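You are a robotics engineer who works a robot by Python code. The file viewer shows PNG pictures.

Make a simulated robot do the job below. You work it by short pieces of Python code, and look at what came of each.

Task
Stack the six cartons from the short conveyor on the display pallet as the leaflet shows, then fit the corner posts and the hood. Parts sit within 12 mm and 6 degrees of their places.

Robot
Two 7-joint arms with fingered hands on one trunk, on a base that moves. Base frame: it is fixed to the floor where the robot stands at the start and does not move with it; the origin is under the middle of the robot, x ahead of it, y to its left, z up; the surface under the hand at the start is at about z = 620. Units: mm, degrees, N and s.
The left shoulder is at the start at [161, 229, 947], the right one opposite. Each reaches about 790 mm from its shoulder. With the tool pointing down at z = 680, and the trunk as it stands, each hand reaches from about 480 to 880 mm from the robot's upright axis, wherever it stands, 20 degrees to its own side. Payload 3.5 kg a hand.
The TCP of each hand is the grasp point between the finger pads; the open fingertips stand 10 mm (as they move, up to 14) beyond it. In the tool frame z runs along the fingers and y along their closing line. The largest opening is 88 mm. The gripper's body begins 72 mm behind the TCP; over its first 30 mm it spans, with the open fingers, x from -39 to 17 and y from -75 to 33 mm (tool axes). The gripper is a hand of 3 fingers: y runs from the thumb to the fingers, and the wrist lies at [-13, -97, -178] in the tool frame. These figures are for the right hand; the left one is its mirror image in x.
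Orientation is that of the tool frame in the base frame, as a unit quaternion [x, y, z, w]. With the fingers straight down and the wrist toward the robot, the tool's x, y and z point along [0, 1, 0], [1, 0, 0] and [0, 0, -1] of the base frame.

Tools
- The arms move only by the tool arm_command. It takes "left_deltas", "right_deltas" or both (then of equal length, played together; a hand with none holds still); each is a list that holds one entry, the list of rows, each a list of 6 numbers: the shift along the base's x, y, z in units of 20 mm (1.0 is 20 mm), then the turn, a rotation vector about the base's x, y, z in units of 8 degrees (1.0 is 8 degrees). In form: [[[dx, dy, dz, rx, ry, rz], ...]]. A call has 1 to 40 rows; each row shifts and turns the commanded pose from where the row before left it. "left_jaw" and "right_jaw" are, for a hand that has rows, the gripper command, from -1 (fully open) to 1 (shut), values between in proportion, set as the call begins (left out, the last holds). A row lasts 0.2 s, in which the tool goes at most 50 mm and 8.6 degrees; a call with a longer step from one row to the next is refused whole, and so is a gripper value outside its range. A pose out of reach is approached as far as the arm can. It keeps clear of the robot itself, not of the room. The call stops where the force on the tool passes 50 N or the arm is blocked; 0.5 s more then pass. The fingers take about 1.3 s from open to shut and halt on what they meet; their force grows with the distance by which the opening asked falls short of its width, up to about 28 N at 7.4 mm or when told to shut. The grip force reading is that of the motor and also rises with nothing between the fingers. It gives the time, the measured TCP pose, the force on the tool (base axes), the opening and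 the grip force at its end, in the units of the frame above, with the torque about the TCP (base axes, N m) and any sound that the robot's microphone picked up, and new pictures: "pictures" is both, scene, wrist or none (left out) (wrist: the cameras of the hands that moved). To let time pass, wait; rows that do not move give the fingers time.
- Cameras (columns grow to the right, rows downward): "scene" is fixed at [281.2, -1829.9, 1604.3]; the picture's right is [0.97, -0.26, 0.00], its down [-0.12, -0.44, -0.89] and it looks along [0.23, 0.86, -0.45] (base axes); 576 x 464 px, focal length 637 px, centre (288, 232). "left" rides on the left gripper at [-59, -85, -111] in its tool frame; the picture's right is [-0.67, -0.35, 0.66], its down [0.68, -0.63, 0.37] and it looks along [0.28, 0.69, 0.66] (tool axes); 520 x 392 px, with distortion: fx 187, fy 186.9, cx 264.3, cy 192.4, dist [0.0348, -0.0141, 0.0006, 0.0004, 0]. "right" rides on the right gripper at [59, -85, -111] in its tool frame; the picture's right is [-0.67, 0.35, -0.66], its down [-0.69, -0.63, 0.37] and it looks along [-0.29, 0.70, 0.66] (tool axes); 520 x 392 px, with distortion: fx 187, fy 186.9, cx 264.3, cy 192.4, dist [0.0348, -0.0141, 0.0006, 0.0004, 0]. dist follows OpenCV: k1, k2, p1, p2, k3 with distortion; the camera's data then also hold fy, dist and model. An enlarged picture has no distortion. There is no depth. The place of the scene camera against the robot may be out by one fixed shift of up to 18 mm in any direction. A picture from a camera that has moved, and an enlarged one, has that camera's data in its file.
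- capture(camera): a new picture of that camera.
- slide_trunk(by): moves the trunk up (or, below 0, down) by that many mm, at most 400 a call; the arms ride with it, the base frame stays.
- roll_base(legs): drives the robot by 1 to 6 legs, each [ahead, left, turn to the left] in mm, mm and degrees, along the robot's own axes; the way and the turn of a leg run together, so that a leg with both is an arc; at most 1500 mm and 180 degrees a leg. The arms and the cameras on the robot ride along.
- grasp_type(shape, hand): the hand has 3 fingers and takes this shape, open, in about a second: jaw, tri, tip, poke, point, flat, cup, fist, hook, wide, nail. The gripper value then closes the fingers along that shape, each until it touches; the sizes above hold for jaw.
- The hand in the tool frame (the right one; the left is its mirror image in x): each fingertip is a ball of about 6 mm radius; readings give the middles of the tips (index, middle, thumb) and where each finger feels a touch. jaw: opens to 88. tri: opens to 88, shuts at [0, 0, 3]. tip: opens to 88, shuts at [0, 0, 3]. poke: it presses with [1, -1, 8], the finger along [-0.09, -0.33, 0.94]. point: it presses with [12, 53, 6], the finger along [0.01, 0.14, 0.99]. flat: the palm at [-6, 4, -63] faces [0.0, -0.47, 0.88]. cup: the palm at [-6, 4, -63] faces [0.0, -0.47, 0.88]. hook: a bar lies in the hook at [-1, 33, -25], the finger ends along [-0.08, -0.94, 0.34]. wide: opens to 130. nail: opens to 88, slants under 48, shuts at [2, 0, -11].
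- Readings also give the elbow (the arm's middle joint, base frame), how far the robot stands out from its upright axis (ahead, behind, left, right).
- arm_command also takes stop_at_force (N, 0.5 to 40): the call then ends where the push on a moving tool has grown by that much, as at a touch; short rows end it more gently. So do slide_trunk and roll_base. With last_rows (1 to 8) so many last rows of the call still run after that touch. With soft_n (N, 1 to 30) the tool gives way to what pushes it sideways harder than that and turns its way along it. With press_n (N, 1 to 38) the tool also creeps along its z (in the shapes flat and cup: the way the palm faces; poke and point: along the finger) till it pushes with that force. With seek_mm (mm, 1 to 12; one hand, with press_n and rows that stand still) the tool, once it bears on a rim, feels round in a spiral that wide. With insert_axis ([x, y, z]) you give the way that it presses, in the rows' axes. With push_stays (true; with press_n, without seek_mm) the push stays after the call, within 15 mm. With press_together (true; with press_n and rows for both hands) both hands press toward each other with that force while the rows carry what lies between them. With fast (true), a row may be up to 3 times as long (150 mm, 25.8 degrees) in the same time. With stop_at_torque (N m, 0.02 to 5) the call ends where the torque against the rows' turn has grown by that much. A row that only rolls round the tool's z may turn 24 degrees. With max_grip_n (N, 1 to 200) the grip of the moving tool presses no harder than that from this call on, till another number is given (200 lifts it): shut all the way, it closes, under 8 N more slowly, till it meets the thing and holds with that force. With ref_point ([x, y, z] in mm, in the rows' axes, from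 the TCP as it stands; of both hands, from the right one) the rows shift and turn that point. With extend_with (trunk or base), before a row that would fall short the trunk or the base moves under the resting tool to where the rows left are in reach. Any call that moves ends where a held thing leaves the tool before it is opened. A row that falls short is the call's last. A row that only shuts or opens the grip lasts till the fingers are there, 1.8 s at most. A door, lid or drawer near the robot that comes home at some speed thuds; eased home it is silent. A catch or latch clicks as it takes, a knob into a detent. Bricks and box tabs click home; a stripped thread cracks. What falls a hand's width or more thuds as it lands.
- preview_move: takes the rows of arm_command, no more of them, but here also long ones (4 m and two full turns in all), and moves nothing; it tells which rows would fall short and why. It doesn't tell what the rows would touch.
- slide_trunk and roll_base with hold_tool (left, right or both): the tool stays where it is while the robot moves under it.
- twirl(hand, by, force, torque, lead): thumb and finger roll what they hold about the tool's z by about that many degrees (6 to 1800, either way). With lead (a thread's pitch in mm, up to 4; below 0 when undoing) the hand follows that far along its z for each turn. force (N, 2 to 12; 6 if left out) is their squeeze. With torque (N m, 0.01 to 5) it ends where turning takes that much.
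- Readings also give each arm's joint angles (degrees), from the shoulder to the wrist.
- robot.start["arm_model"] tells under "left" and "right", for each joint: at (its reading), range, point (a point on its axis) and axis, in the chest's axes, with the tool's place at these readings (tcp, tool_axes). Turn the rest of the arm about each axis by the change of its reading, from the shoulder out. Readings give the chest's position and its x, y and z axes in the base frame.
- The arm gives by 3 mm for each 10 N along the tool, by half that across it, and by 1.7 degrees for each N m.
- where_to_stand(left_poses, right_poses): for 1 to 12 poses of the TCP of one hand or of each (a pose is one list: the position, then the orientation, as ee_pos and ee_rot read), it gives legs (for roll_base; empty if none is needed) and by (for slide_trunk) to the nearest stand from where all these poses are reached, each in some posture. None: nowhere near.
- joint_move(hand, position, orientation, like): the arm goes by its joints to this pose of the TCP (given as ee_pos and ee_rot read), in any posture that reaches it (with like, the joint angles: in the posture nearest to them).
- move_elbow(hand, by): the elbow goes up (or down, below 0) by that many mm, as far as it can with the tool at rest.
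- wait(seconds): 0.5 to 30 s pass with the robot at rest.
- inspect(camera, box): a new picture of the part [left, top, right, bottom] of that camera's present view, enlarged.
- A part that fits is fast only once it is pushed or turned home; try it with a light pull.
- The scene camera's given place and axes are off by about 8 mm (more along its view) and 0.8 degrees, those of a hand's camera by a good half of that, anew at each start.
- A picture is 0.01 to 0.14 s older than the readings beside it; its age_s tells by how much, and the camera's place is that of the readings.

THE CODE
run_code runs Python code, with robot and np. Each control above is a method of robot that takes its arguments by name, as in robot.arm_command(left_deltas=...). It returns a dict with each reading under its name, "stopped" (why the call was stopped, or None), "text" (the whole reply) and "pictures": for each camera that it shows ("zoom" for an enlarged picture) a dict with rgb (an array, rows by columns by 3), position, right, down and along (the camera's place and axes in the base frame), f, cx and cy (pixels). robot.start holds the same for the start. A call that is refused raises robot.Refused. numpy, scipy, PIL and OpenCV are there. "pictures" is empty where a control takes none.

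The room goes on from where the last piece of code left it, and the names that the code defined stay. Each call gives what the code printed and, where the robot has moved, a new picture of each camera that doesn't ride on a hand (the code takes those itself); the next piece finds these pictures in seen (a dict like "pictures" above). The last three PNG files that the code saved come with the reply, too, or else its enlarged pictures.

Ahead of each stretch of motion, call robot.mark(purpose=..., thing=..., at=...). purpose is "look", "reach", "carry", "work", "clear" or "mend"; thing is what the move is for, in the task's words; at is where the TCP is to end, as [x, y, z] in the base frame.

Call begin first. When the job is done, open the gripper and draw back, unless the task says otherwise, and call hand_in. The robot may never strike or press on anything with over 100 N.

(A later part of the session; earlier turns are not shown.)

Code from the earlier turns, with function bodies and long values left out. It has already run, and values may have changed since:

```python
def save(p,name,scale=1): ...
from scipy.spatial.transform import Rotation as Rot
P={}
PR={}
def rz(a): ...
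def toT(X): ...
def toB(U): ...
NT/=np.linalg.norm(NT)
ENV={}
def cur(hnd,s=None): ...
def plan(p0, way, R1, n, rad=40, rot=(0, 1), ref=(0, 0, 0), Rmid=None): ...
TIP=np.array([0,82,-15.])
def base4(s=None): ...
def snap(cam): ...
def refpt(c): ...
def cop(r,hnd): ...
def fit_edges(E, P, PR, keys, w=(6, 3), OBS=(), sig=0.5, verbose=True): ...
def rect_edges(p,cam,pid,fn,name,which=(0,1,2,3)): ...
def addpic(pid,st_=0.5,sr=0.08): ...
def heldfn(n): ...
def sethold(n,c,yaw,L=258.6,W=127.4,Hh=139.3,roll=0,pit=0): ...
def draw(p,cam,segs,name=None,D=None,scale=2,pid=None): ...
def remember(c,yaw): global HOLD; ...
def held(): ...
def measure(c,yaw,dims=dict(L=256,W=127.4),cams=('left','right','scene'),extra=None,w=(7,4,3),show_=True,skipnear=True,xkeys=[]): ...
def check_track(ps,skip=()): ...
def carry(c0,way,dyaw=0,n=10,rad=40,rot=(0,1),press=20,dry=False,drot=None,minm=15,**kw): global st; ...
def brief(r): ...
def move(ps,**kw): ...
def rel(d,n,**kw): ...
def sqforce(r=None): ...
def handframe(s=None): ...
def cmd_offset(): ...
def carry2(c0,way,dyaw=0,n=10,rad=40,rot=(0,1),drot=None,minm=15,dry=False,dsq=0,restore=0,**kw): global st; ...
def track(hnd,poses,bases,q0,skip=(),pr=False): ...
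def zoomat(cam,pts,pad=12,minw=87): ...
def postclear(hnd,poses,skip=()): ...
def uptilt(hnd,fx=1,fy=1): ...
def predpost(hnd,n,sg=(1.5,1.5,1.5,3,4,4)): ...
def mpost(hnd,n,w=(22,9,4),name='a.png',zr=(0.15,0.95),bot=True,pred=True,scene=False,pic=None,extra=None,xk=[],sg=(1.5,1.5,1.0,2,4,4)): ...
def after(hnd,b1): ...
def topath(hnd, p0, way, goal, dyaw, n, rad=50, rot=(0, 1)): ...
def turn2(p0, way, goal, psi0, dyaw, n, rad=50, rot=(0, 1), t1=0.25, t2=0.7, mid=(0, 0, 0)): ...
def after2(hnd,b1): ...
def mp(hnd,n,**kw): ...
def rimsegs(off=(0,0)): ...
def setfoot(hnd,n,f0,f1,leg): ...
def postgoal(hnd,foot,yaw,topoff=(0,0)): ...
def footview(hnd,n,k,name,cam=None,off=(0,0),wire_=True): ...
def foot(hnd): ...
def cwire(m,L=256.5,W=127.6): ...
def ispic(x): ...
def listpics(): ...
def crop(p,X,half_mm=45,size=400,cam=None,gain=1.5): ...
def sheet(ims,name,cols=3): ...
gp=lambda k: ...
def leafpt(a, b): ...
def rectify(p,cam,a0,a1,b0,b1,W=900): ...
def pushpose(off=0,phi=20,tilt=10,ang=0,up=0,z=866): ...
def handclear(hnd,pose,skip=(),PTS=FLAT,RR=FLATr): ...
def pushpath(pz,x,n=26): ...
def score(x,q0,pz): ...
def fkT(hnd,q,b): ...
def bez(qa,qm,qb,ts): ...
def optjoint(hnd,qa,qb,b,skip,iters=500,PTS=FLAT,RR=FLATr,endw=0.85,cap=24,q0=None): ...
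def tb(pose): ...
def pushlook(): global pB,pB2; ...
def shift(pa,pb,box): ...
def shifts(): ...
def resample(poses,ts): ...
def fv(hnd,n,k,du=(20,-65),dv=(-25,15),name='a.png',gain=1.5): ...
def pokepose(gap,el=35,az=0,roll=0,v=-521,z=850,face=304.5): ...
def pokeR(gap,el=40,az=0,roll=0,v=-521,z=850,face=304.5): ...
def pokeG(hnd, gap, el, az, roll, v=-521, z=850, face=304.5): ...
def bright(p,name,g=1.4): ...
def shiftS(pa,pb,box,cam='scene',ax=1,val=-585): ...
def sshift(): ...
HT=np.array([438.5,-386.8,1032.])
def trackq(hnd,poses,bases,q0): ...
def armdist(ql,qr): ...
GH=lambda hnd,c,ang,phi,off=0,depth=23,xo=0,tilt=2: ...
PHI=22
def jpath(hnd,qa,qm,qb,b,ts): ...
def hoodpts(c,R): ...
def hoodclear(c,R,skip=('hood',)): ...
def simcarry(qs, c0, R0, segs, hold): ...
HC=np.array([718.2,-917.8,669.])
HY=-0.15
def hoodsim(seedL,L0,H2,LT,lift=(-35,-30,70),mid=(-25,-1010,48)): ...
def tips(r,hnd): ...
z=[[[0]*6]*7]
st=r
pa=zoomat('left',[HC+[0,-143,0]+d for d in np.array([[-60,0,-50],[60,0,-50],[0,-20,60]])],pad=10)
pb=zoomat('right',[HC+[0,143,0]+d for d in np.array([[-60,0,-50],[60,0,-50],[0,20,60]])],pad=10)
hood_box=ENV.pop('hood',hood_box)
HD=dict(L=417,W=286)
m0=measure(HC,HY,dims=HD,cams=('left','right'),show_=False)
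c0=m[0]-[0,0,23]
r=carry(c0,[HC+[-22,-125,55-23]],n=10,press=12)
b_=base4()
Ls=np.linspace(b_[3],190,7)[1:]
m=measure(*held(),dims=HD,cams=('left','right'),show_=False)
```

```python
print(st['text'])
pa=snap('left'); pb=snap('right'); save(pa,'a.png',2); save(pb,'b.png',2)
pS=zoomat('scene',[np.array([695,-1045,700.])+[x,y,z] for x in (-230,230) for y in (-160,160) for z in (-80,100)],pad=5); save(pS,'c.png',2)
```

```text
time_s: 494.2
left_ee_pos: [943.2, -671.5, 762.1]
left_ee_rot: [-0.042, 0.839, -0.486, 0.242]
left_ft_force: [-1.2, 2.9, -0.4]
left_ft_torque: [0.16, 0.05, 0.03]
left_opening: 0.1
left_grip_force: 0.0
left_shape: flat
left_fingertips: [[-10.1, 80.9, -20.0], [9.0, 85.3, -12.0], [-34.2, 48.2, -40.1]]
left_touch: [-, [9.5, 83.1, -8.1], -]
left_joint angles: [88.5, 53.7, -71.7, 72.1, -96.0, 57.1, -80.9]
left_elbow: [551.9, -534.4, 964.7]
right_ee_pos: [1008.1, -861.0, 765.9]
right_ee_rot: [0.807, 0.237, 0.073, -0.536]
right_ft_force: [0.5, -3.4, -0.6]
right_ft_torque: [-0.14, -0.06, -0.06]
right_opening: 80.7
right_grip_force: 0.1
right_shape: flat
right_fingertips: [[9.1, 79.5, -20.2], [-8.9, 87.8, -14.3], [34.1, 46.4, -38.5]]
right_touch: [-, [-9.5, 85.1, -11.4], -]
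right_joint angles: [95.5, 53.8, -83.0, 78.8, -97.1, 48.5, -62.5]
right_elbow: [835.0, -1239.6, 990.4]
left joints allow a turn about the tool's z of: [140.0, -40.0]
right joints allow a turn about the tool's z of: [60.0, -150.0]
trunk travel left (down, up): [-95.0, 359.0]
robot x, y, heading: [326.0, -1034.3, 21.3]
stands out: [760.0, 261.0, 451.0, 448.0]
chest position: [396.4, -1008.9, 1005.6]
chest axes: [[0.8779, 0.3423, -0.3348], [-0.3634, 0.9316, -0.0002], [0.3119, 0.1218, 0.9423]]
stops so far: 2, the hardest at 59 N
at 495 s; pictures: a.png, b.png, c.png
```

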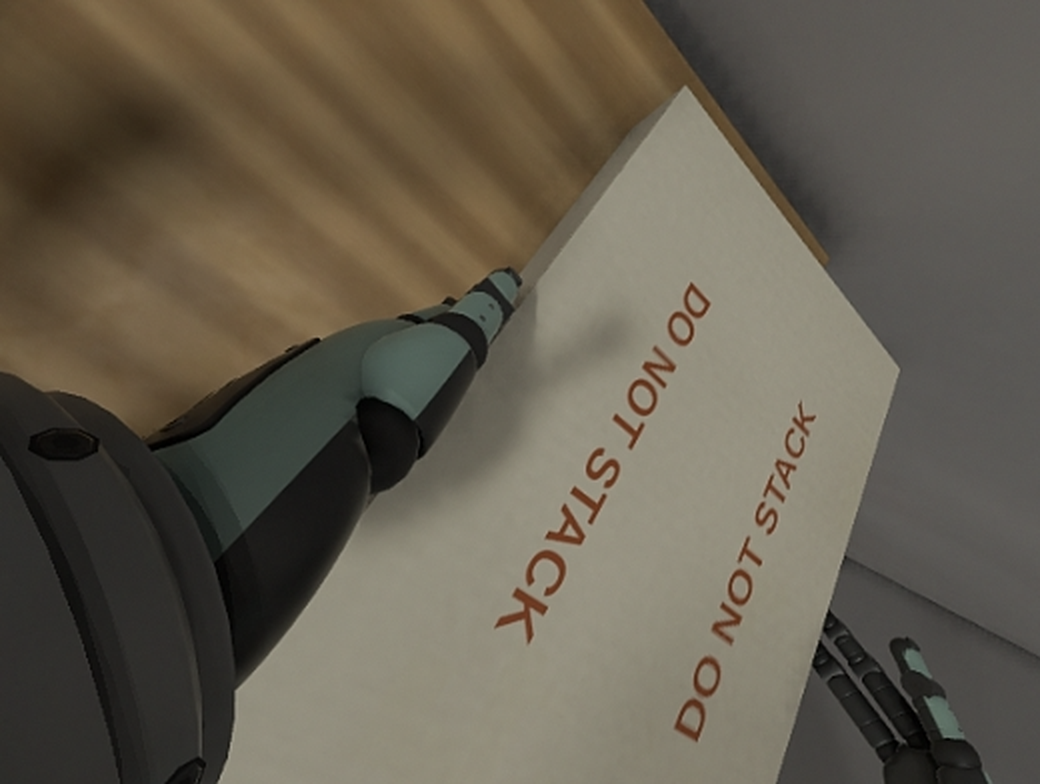

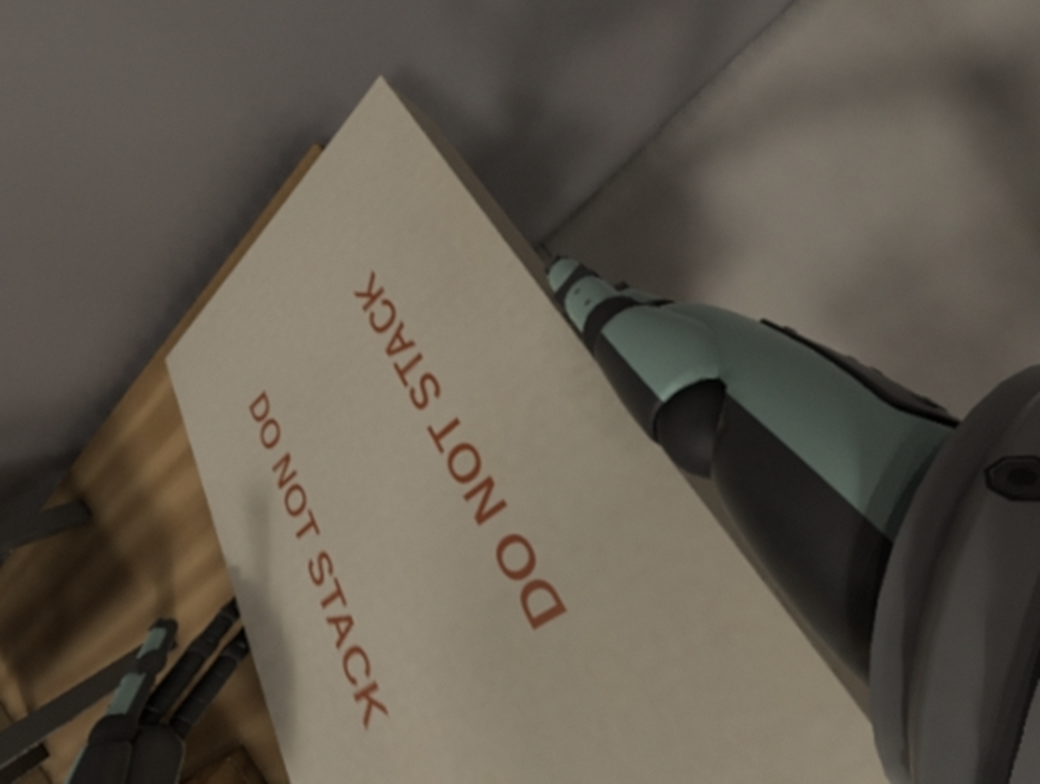

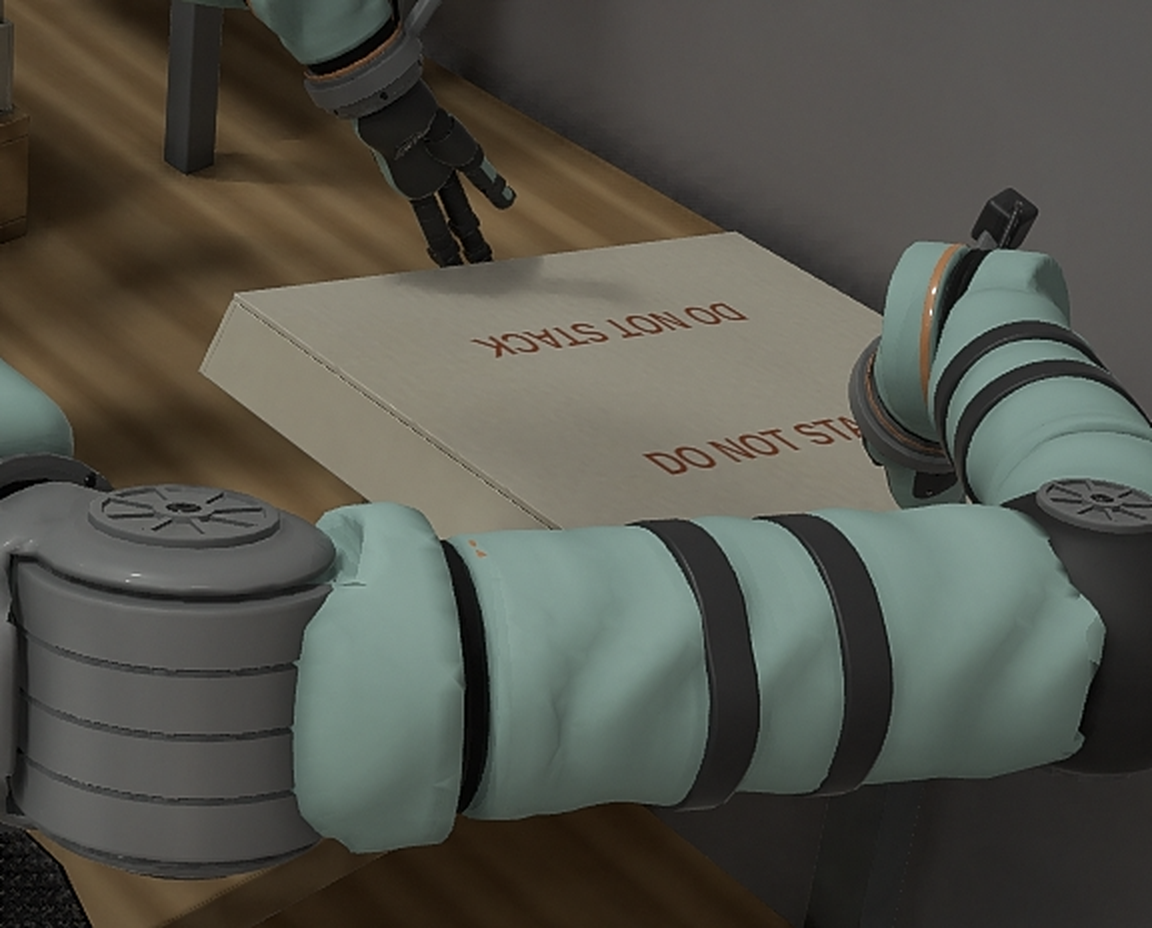

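```python
def hmeas(c,yaw,roll=0,pit=0,cams=('left','right'),w=(14,6,3),show_=True,scene=None):
    keys=sethold('h',c,yaw,roll=roll,pit=pit,**HD); mk=heldfn('h'); E=[]; pics={}
    for cam in cams:
        p=snap(cam); pics[cam]=p; pid='q'+cam; keys+=addpic(pid)
        ee=rect_edges(p,cam,pid,mk,cam); hp=toB(cur(cam)[0]+cur(cam)[1]@TIP); dd=[np.linalg.norm((e[3](P)+e[4](P))/2-hp) for e in ee]
        E+=[e for i,e in enumerate(ee) if i!=np.argmin(dd)]
    sd,D=fit_edges(E,P,PR,keys,w=w)
    print(' '.join(f"{k}={P[k]:.1f}±{sd[k]:.1f}" for k in keys[:6]))
    if show_:
        for cam,nm in zip(cams,'ab'): draw(pics[cam],cam,[(e[3](P),e[4](P)) for e in E if e[0] is pics[cam]],nm+'.png',D=D,pid='q'+cam)
    return np.array([P['h_u'],P['h_v'],P['h_w']]),P['h_yaw'],P['h_roll'],P['h_pit']
def Rh(m): return rz(m[1])@Rot.from_rotvec(np.radians([m[2],m[3],0])).as_matrix()
def tipsin(m):
    for hnd in ('left','right'): print(hnd,'tips in hood frame',((np.array([toT(x) for x in tips(st,hnd)])-m[0])@Rh(m)).round(1).tolist(),st.get(hnd+'_touch'))
m=hmeas([703,-1044,721],0,pit=14)
tipsin(m); print('far bottom edge',m[0]+Rh(m)@[213.5,148,-50],m[0]+Rh(m)@[213.5,-148,-50])
```

```text
edges 4 of 6 median |res| 0.06 outliers []
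h_u=702.9±1.6 h_v=-1044.1±1.9 h_w=720.5±1.0 h_yaw=-0.1±0.4 h_roll=-0.2±0.4 h_pit=14.6±0.2
left tips in hood frame [[3.8, 154.0, -12.9], [-7.3, 148.8, -30.2], [0.8, 157.5, 32.2]] [None, [9.5, 83.1, -8.1], None]
right tips in hood frame [[1.0, -153.5, -9.6], [-7.5, -151.9, -28.4], [-1.3, -155.3, 35.6]] [None, [-9.5, 85.1, -11.4], None]
far bottom edge [ 897.  -896.6  617.7] [  896.8 -1192.6   619. ]
at 495 s; pictures: a.png, b.png
```

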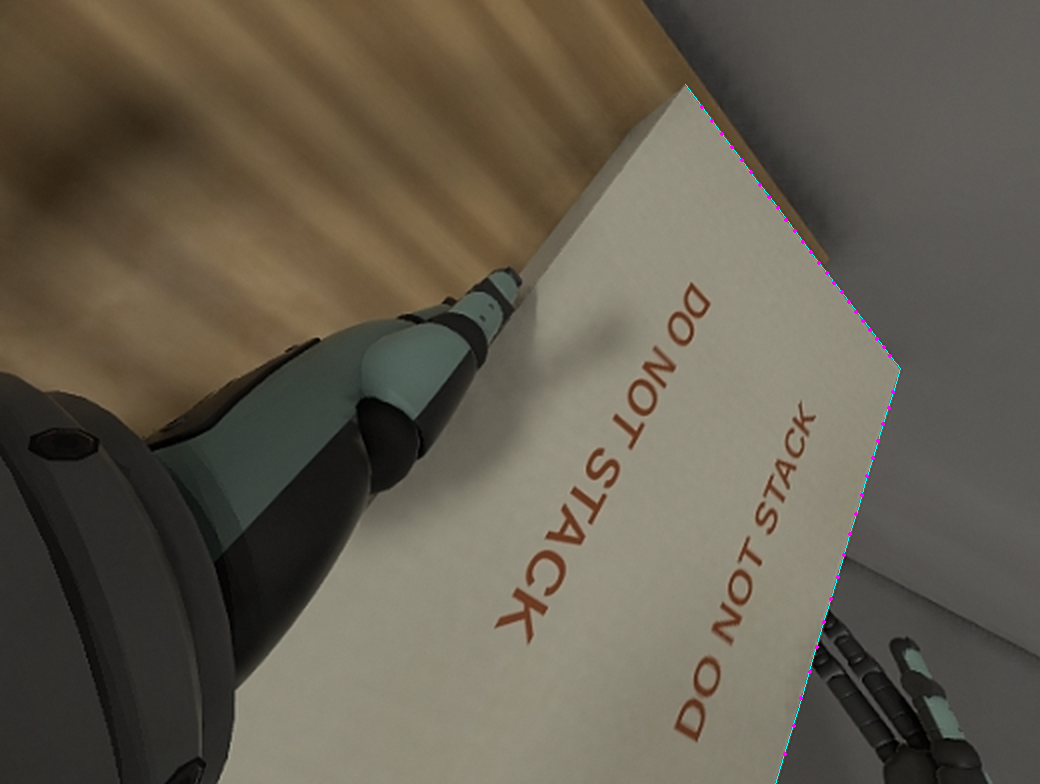

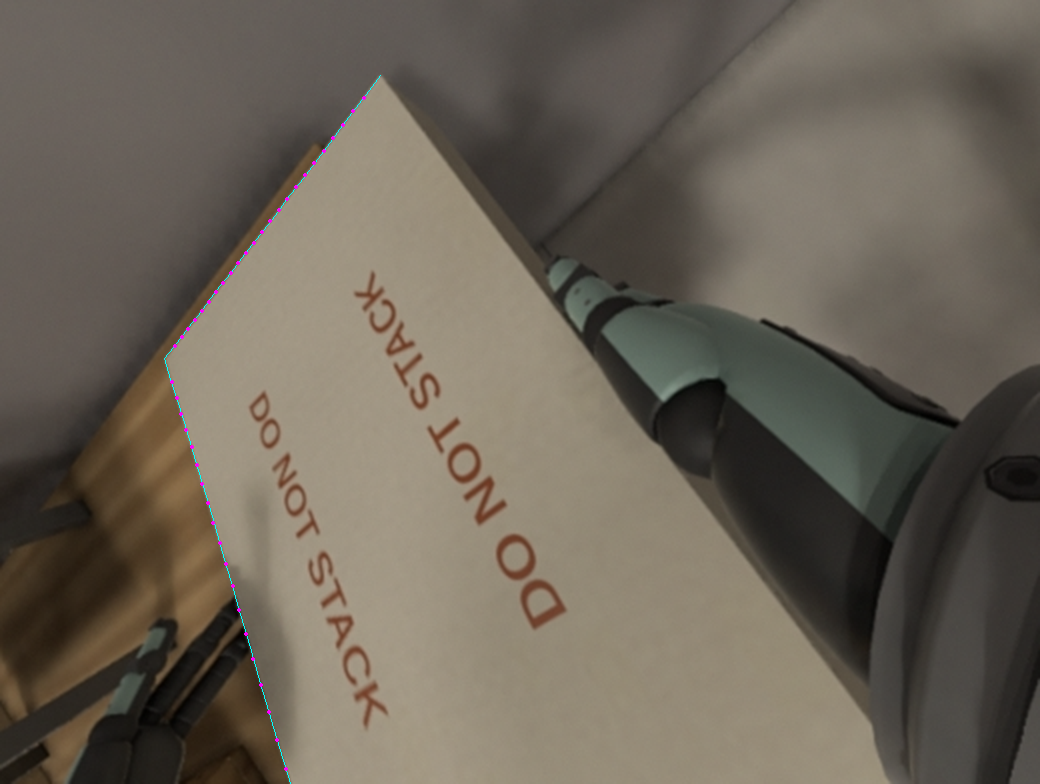

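```python
print(cmd_offset())
ps={}
for hnd,s in (('left',1),('right',-1)):
    p_,R_=cur(hnd); w1=p_+[0,-s*4,0]
    ps[hnd]=[(p_+[0,-s*3,0],R_),(w1,R_)]+plan((w1,R_),[w1+[-8,0,-27],w1+[-12,0,-54 if hnd=='left' else -56]],R_,10,rad=10)
check_track(ps)
robot.mark(purpose='mend',thing='hood',at=toB(ps['right'][-1][0]).tolist())
r=move(ps)
m=hmeas([684,-1044,669],0,pit=0); tipsin(m); print(sqforce(),cur('left')[0]-cur('right')[0])
```

```text
{'left': array([1.3, 1.3, 0.8]), 'right': array([-0.6,  3.1, -0.8])}
 track left [ 84.  51. -72.  70. -97.  52. -80.] {'err': np.float64(0.0), 'margin': 67, 'self': 158, 'env': (42, 'pFR', 3)}
 track right [ 91.  51. -84.  77. -99.  43. -61.] {'err': np.float64(0.0), 'margin': 63, 'self': 151, 'env': (191, 'table', 8)}
stopped: None t 498.3 base [  -31.3 -1084.      2.2] trunk [-95.0, 359.0]
  left [ 660.6 -946.4  710.1] F [0.2 1.9 0.1] q [ 83.  51. -72.  71. -97.  51. -80.] op 0.1 0.0
  right [  658.1 -1138.6   709.3] F [-0.3 -1.5 -0.5] q [  90.   51.  -84.   78. -100.   42.  -59.] op 0.0 0.0
  * left_touch [None, [10.3, 88.1, -12.6], None]
  * right_touch [None, [-8.6, 88.1, -13.4], None]
   err left [1.9 1.4 2. ] [-0.3 -0.1  0.2]
   err right [ 0.2  1.5 -0.6] [0.1 0.1 0.1]
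edges 4 of 6 median |res| 0.16 outliers []
h_u=689.3±1.4 h_v=-1045.3±2.0 h_w=670.1±0.8 h_yaw=0.3±0.3 h_roll=0.1±0.3 h_pit=-0.0±0.2
left tips in hood frame [[4.7, 152.7, -14.4], [-10.7, 153.9, -32.0], [13.1, 156.2, 28.3]] [None, [10.3, 88.1, -12.6], None]
right tips in hood frame [[1.0, -147.8, -16.0], [-14.1, -148.4, -30.9], [8.7, -148.5, 29.2]] [None, [-8.6, 88.1, -13.4], None]
1.7040379755725472 [  2.5 192.2   0.8]
at 498 s; pictures: scene, a.png, b.png
```

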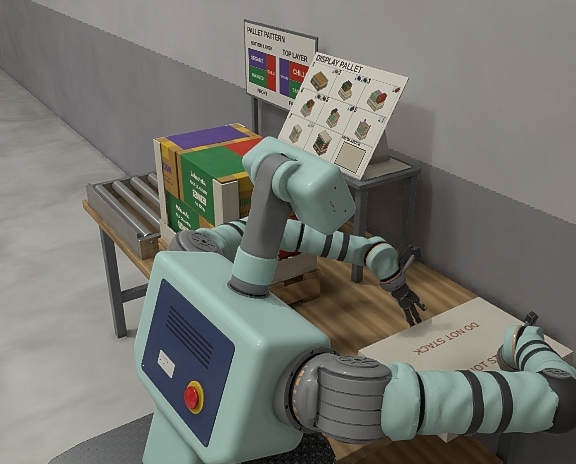

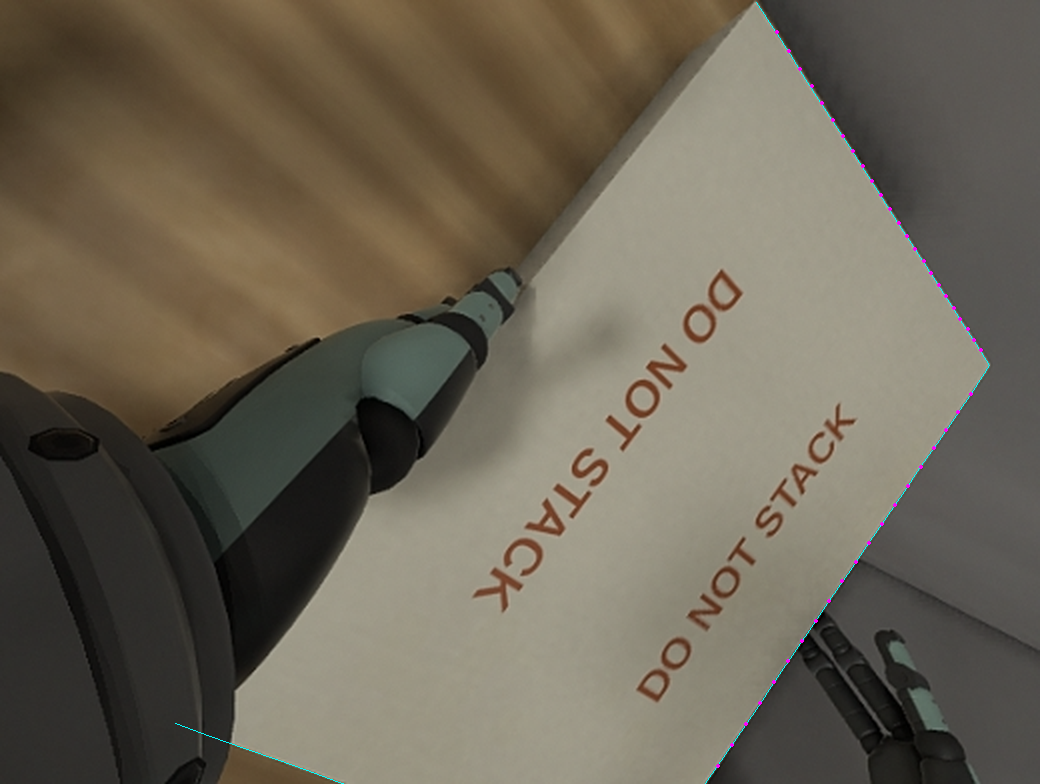

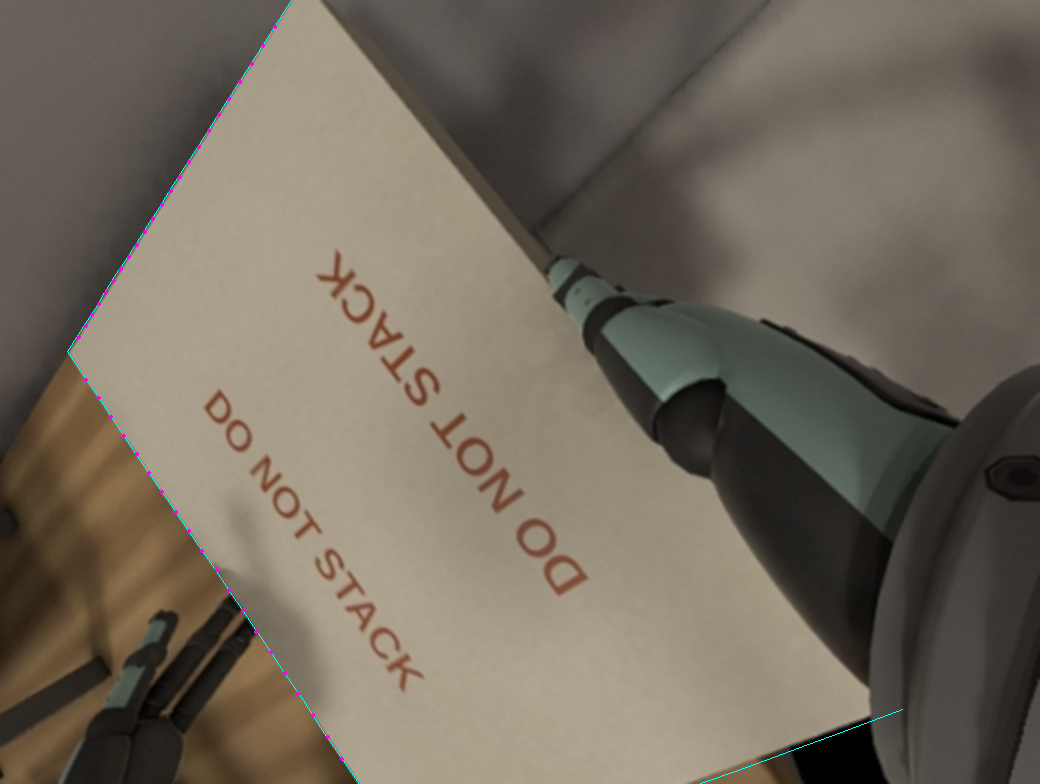

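```python
ps={}
for hnd,s,du,dz in (('left',1,3.5,0),('right',-1,7,0.5)):
    p_,R_=cur(hnd)
    ps[hnd]=[(p_+[0,s*3.5,0],R_),(p_+[du*0.6,s*4,dz],R_),(p_+[du,s*3,dz],R_)]+[(p_+[du,-s*d,dz],R_) for d in (0,3,6,8.5,10)]
robot.mark(purpose='mend',thing='hood',at=toB(ps['right'][-1][0]).tolist())
r=move(ps,quiet=False)
def sq():
    d=cur('left')[0]-cur('right')[0]
    nd=[round(float((np.array(t_)-np.array(f_)*[1 if hnd=='left' else -1,1,1])@NT),1) for hnd in ('left','right') for t_,f_ in zip(st[hnd+'_fingertips'][:2],([-8.9,78.3,-17.2],[9,88.8,-15.9]))]
    print('t',st['time_s'],'F %.1f'%sqforce(),'sep %.1f'%np.linalg.norm(d),'defl',nd,[[x is not None for x in st.get(h_+'_touch',[])] for h_ in ('left','right')],'Fz',st['left_ft_force'][2],st['right_ft_force'][2])
sq()
for i in range(4):
    st=robot.wait(seconds=0.5); sq()
m=hmeas([689,-1045,669],0,pit=0); tipsin(m)
```

```text
stopped: None t 500.4 base [  -31.3 -1084.      2.2] trunk [-95.0, 359.0]
  left [ 664.8 -951.6  707.3] F [-0.2  7.1  0.4] q [ 84.  50. -73.  70. -98.  51. -78.] op 0.1 0.1
  right [  665.4 -1132.9   709.8] F [-1.1 -8.2  1.3] q [  91.   49.  -84.   75. -100.   44.  -60.] op 0.0 0.0
  * left_touch [[-10.1, 81.0, -19.8], [9.0, 89.6, -17.1], None]
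  * right_touch [[11.3, 80.3, -19.9], [-8.9, 91.1, -17.0], None]
   err left [ 0.7  4.8 -2.8] [ 1.1 -0.   0.2]
   err right [ 0.3 -4.3  0. ] [-0.7  0.2 -0.5]
t 500.4 F 7.7 sep 181.3 defl [-8.3, -4.6, -8.1, -6.1] [[True, True, False], [True, True, False]] Fz 0.4 1.3
t 500.9 F 8.1 sep 182.0 defl [-8.3, -5.7, -6.2, -4.6] [[True, True, False], [True, True, False]] Fz 2.2 -0.3
t 501.4 F 11.0 sep 182.6 defl [-7.8, -4.6, -4.8, -2.3] [[True, True, False], [True, True, False]] Fz 1.2 0.1
t 501.9 F 12.6 sep 185.4 defl [-5.0, -2.6, -3.0, -1.3] [[True, True, False], [True, True, False]] Fz 1.2 -0.2
t 502.4 F 12.7 sep 186.2 defl [-4.7, -1.8, -3.0, -1.3] [[True, True, False], [True, True, False]] Fz 0.1 0.5
edges 4 of 6 median |res| 0.09 outliers []
h_u=694.0±1.4 h_v=-1042.6±1.9 h_w=670.4±0.7 h_yaw=0.9±0.3 h_roll=-0.2±0.3 h_pit=-0.1±0.2
left tips in hood frame [[5.0, 150.6, -14.7], [-9.1, 151.7, -31.4], [13.6, 151.9, 28.8]] [[-9.5, 80.0, -16.9], [8.9, 89.2, -14.3], None]
right tips in hood frame [[1.9, -146.8, -17.1], [-12.2, -148.6, -32.7], [10.1, -148.1, 28.1]] [[9.1, 79.4, -16.9], [-9.1, 88.3, -14.0], None]
at 502 s; pictures: scene, a.png, b.png
```

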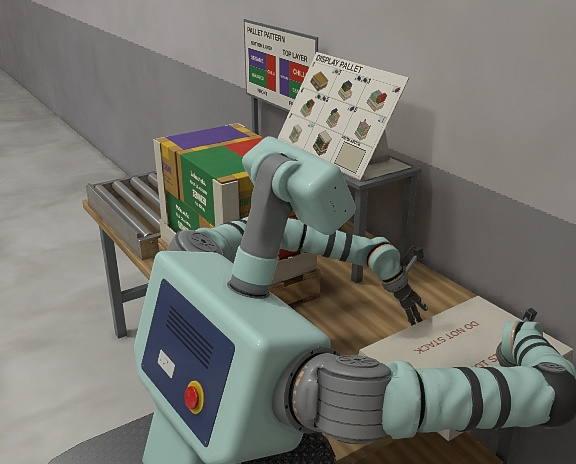

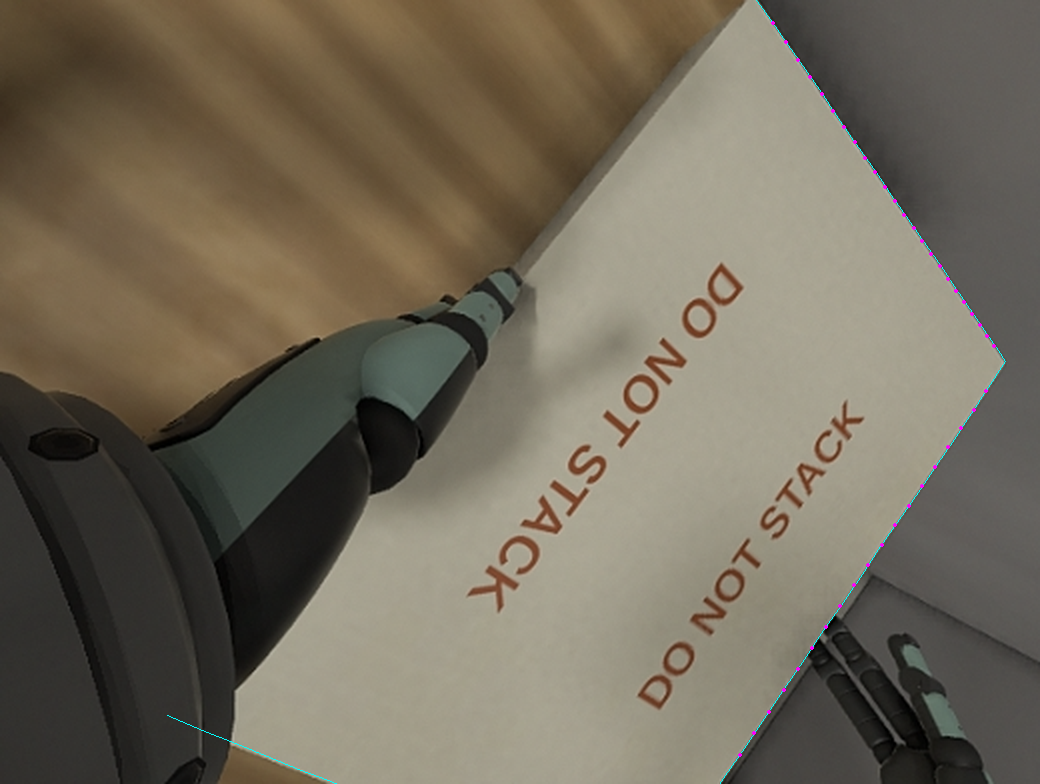

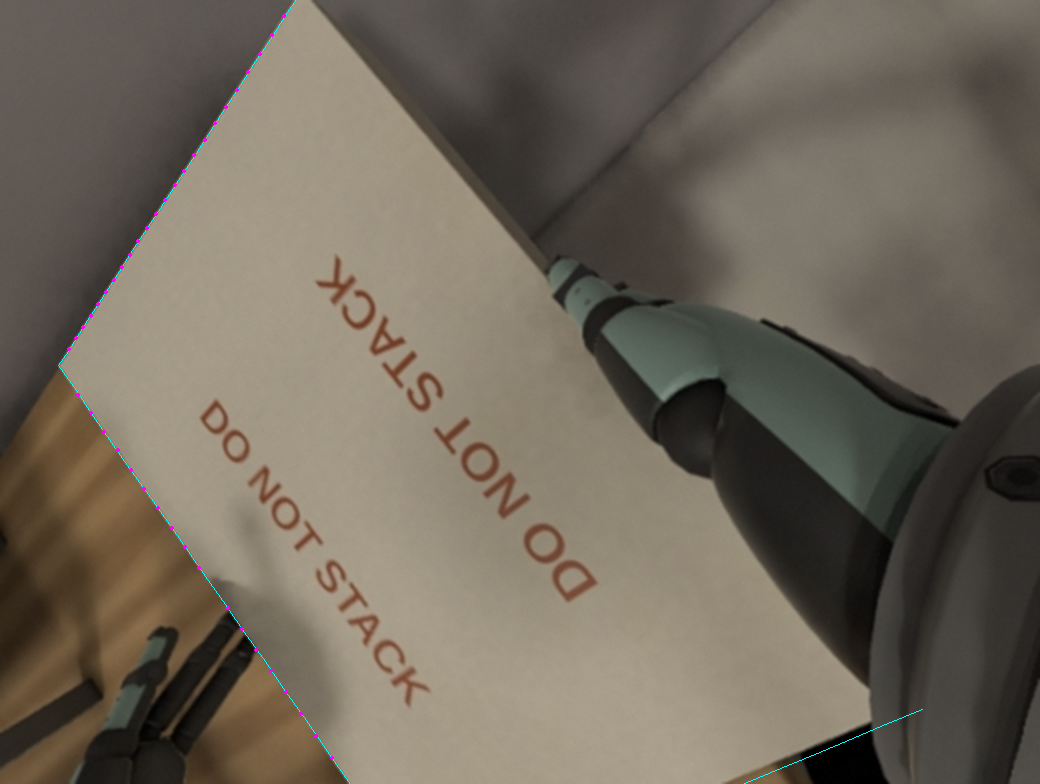

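```python
import inspect as _insp
print(ENV)
sq()
print(st['text'])
```

```text
{'table': (array([  240., -1107.,   585.]), array([970., 452., 619.])), 'conv': (array([ 253., -118.,  619.]), array([903., 400., 699.])), 'pallet': (array([ 293., -600.,  619.]), array([ 585., -178.,  776.])), 'shelf': (array([ 708., -608.,  922.]), array([ 955., -147.,  943.])), 'leaf0': (array([ 722., -592.,  943.]), array([ 940. , -168. ,  986.5])), 'leaf1': (array([ 746.5, -592. ,  986.5]), array([ 940., -168., 1030.])), 'leaf2': (array([ 771., -592., 1030.]), array([ 940. , -168. , 1073.5])), 'leaf3': (array([ 795.5, -592. , 1073.5]), array([ 940., -168., 1117.])), 'leaf4': (array([ 820., -592., 1117.]), array([ 940. , -168. , 1160.5])), 'leaf5': (array([ 844.5, -592. , 1160.5]), array([ 940., -168., 1204.])), 'leg1': (array([ 715., -185.,  619.]), array([ 745., -155.,  925.])), 'leg2': (array([ 715., -600.,  619.]), array([ 745., -570.,  925.])), 'board': (array([ 930., -160.,  930.]), array([ 955.,  400., 1290.])), 'wall': (array([  985., -2000.,     0.]), array([1100., 2000., 2500.])), 'B_seaweed': (array([ 309. , -452.9,  745.1]), array([ 437. , -195.9,  885.1])), 'B_sesame': (array([ 437.5, -453.3,  745.1]), array([ 568.1, -195. ,  885.1])), 'B_chilli': (array([ 308. , -585.5,  747. ]), array([ 568. , -455.5,  887. ])), 'T_chilli': (array([ 441. , -584.7,  887. ]), array([ 571.5, -324.7, 1027.3])), 'T_seaweed': (array([ 308., -584.,  887.]), array([ 443. , -322. , 1027.4])), 'T_sesame': (array([ 311.2, -323.8,  886.7]), array([ 568.7, -194.8, 1026.7])), 'pBL': (array([ 532., -230.,  718.]), array([ 578., -183., 1029.])), 'pBR': (array([ 531., -591.,  718.]), array([ 577., -545., 1029.])), 'pFR': (array([ 300., -591.,  718.]), array([ 346., -545., 1029.])), 'pFL': (array([ 300., -229.,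  718.]), array([ 346., -183., 1029.]))}
t 502.4 F 12.7 sep 186.2 defl [-4.7, -1.8, -3.0, -1.3] [[True, True, False], [True, True, False]] Fz 0.1 0.5
time_s: 502.4
left_ee_pos: [939.0, -677.9, 708.4]
left_ee_rot: [-0.046, 0.845, -0.474, 0.243]
left_ft_force: [-3.8, 13.2, 0.1]
left_mean force: [-4.54, 12.31, 0.9]
left_ft_torque: [0.9, 0.31, 0.3]
left_opening: 0.1
left_grip_force: 0.1
left_shape: flat
left_fingertips: [[-10.3, 80.5, -21.3], [8.9, 90.1, -17.3], [-34.2, 48.2, -40.1]]
left_touch: [[-9.5, 80.0, -16.9], [8.9, 89.2, -14.3], -]
left_joint angles: [84.4, 50.3, -73.3, 70.6, -99.1, 51.6, -77.8]
left_elbow: [556.4, -542.1, 936.3]
right_ee_pos: [1001.7, -853.2, 707.9]
right_ee_rot: [0.814, 0.235, 0.075, -0.527]
right_ft_force: [4.0, -11.0, 0.5]
right_mean force: [4.49, -11.71, -0.3]
right_ft_torque: [-0.82, -0.26, -0.26]
right_opening: 80.7
right_grip_force: 0.0
right_shape: flat
right_fingertips: [[9.8, 80.4, -19.5], [-9.0, 89.6, -17.0], [34.1, 46.4, -38.5]]
right_touch: [[9.1, 79.4, -16.9], [-9.1, 88.3, -14.0], -]
right_joint angles: [91.4, 48.8, -84.7, 75.0, -100.8, 43.8, -59.0]
right_elbow: [833.6, -1223.1, 960.4]
trunk travel left (down, up): [-95.0, 359.0]
robot x, y, heading: [326.0, -1034.3, 21.3]
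stands out: [753.0, 261.0, 443.0, 432.0]
chest position: [396.5, -1008.9, 1005.0]
chest axes: [[0.878, 0.3424, -0.3346], [-0.3634, 0.9316, -0.0002], [0.3116, 0.1217, 0.9424]]
stops so far: 2, the hardest at 59 N
at 502 s; pictures: none, as the robot has not moved
```

```python
m=hmeas(np.array([694,-1042.6,670.]),0.9)
tipsin(m); remember(m[0],m[1])
save(snap('scene'),'s.png',2)
print(base4(), handframe())
carry2(m[0],[m[0]+[0,0,25],m[0]+[0,0,58]],n=6,rad=5,dry=True,dsq=2)
```

```text
edges 4 of 6 median |res| 0.08 outliers []
h_u=694.1±1.4 h_v=-1042.5±1.9 h_w=670.4±0.7 h_yaw=0.9±0.3 h_roll=-0.2±0.3 h_pit=-0.1±0.2
left tips in hood frame [[4.9, 150.5, -14.7], [-9.2, 151.6, -31.4], [13.5, 151.8, 28.8]] [[-9.5, 80.0, -16.9], [8.9, 89.2, -14.3], None]
right tips in hood frame [[1.8, -146.9, -17.1], [-12.3, -148.7, -32.7], [10.0, -148.2, 28.0]] [[9.1, 79.4, -16.9], [-9.1, 88.3, -14.0], None]
hold (array([ -1.1, -14.4, -58.6]), np.float64(-89.41087242973664))
(np.float64(-31.33411371866025), np.float64(-1084.0067635017163), 2.150000000000002, 55.0) (array([  679.7, -1041.5,   729. ]), np.float64(90.33636534941981))
 track left [ 90.  54. -73.  74. -99.  58. -77.] {'err': np.float64(0.0), 'margin': 65, 'self': 158, 'env': (39, 'pFR', 3)} (np.float64(11.3), np.float64(0.0))
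 track right [ 97.  53. -84.  78. -99.  50. -60.] {'err': np.float64(0.0), 'margin': 63, 'self': 150, 'env': (192, 'table', 8)} (np.float64(11.3), np.float64(0.0))
every row is in reach
left fingertips at the last pose, as now bent (base frame): [[954.0, -626.0, 712.0], [941.0, -630.0, 695.0], [961.0, -621.0, 756.0]]
right fingertips at the last pose, as now bent (base frame): [[1045.0, -885.0, 713.0], [1033.0, -891.0, 696.0], [1054.0, -885.0, 757.0]]
at 502 s; pictures: scene, a.png, b.png, s.png
```

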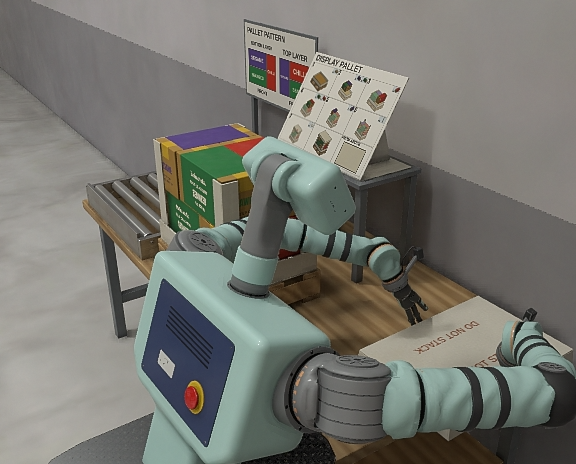

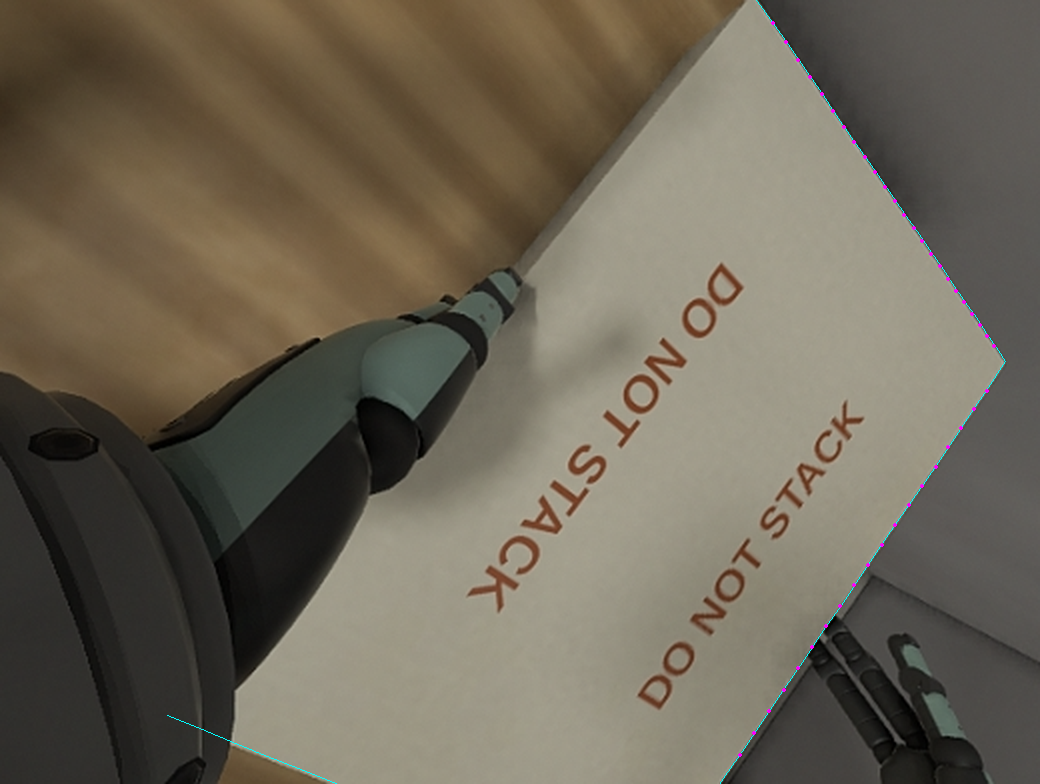

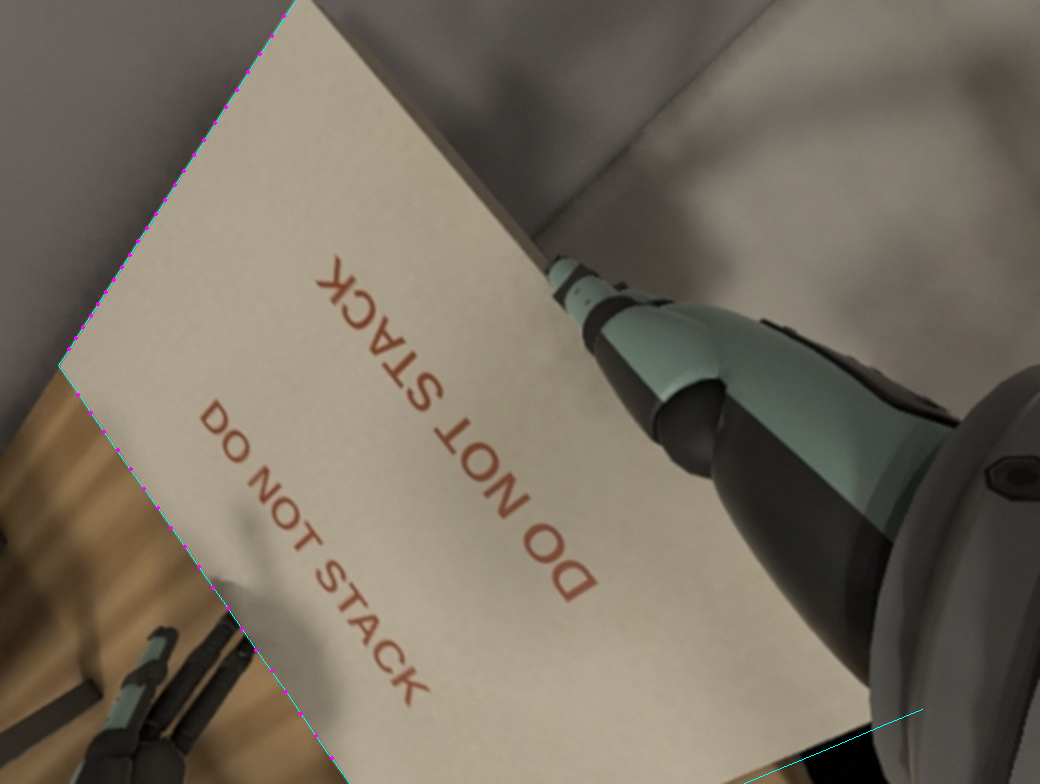

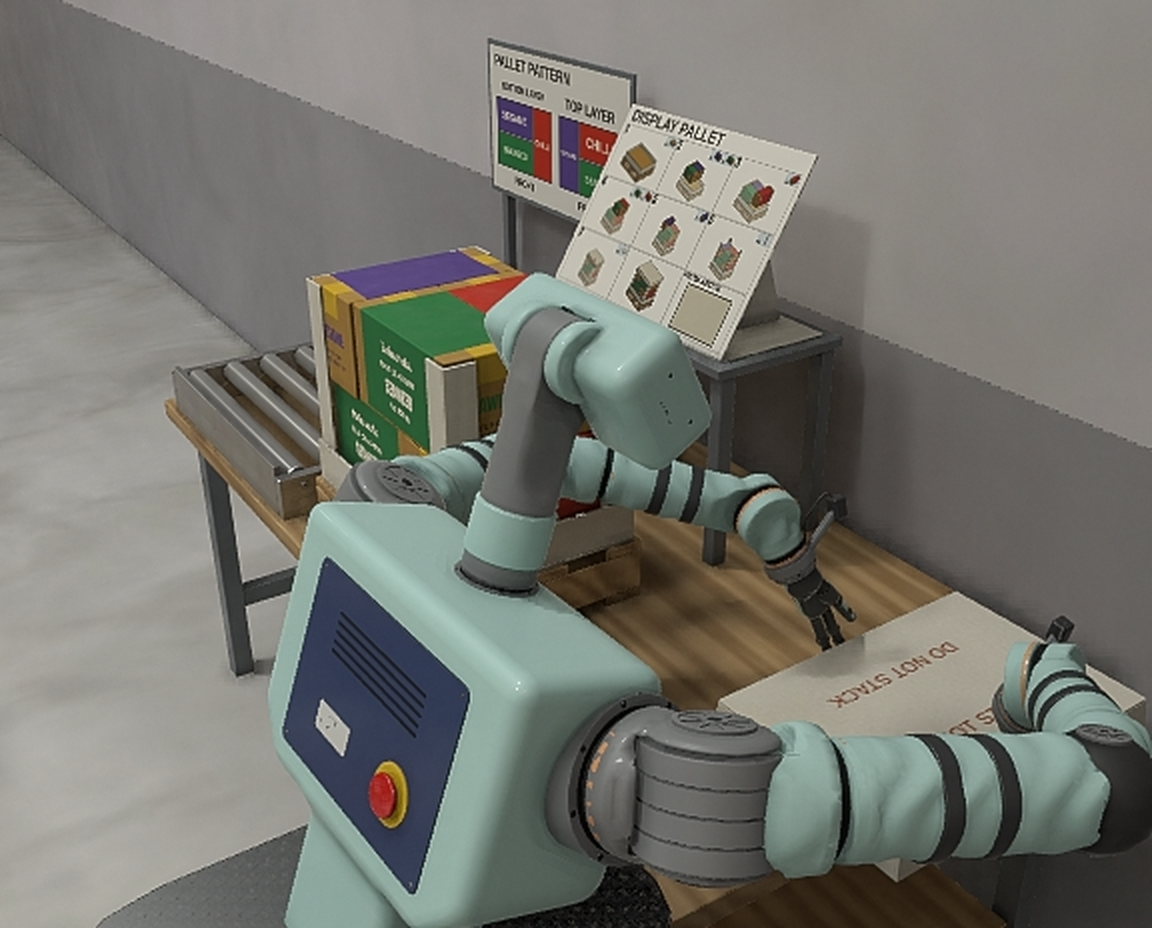

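```python
robot.mark(purpose='carry',thing='hood',at=toB(cur('right')[0]+[0,0,58]).tolist())
r=carry2(m[0],[m[0]+[0,0,25],m[0]+[0,0,58]],n=7,rad=5,dsq=2)
sq()
c,y=held(); print(c,y)
m=hmeas(c,y); tipsin(m)
```

```text
track left [ 90.  54. -73.  74. -99.  58. -77.] {'err': np.float64(0.0), 'margin': 65, 'self': 158, 'env': (39, 'pFR', 3)} (np.float64(9.7), np.float64(0.0))
 track right [ 97.  53. -84.  78. -99.  50. -60.] {'err': np.float64(0.0), 'margin': 63, 'self': 150, 'env': (191, 'table', 8)} (np.float64(9.7), np.float64(0.0))
stopped: None t 504.3 base [  -31.3 -1084.      2.2] trunk [-95.0, 359.0]
  left [ 665.3 -949.9  764.7] F [ 0.3 17.  -0.1] q [  90.   54.  -73.   75. -100.   57.  -75.] op 80.6 0.1
  right [  664.7 -1134.6   765.1] F [  0.  -16.3  -1.1] q [  97.   53.  -84.   80. -101.   50.  -57.] op 80.7 0.0
  * left_touch [[-9.8, 79.1, -17.6], [9.2, 89.0, -13.9], None]
  * right_touch [[10.0, 80.0, -17.9], [-9.1, 88.9, -15.0], None]
  squeeze 16.7
t 504.3 F 16.7 sep 184.7 defl [-4.7, -1.8, -4.5, -2.7] [[True, True, False], [True, True, False]] Fz -0.1 -1.1
[  693.4 -1043.3   727.3] 0.47423967468580486
edges 4 of 6 median |res| 0.08 outliers []
h_u=693.6±1.4 h_v=-1042.7±1.9 h_w=727.4±0.7 h_yaw=0.5±0.3 h_roll=-0.3±0.3 h_pit=-0.6±0.2
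left tips in hood frame [[4.5, 149.5, -15.1], [-9.8, 150.6, -31.6], [13.5, 150.7, 28.3]] [[-9.8, 79.1, -17.6], [9.2, 89.0, -13.9], None]
right tips in hood frame [[1.4, -148.6, -16.9], [-13.4, -150.3, -31.7], [10.0, -148.1, 28.1]] [[10.0, 80.0, -17.9], [-9.1, 88.9, -15.0], None]
at 504 s; pictures: scene, a.png, b.png
```

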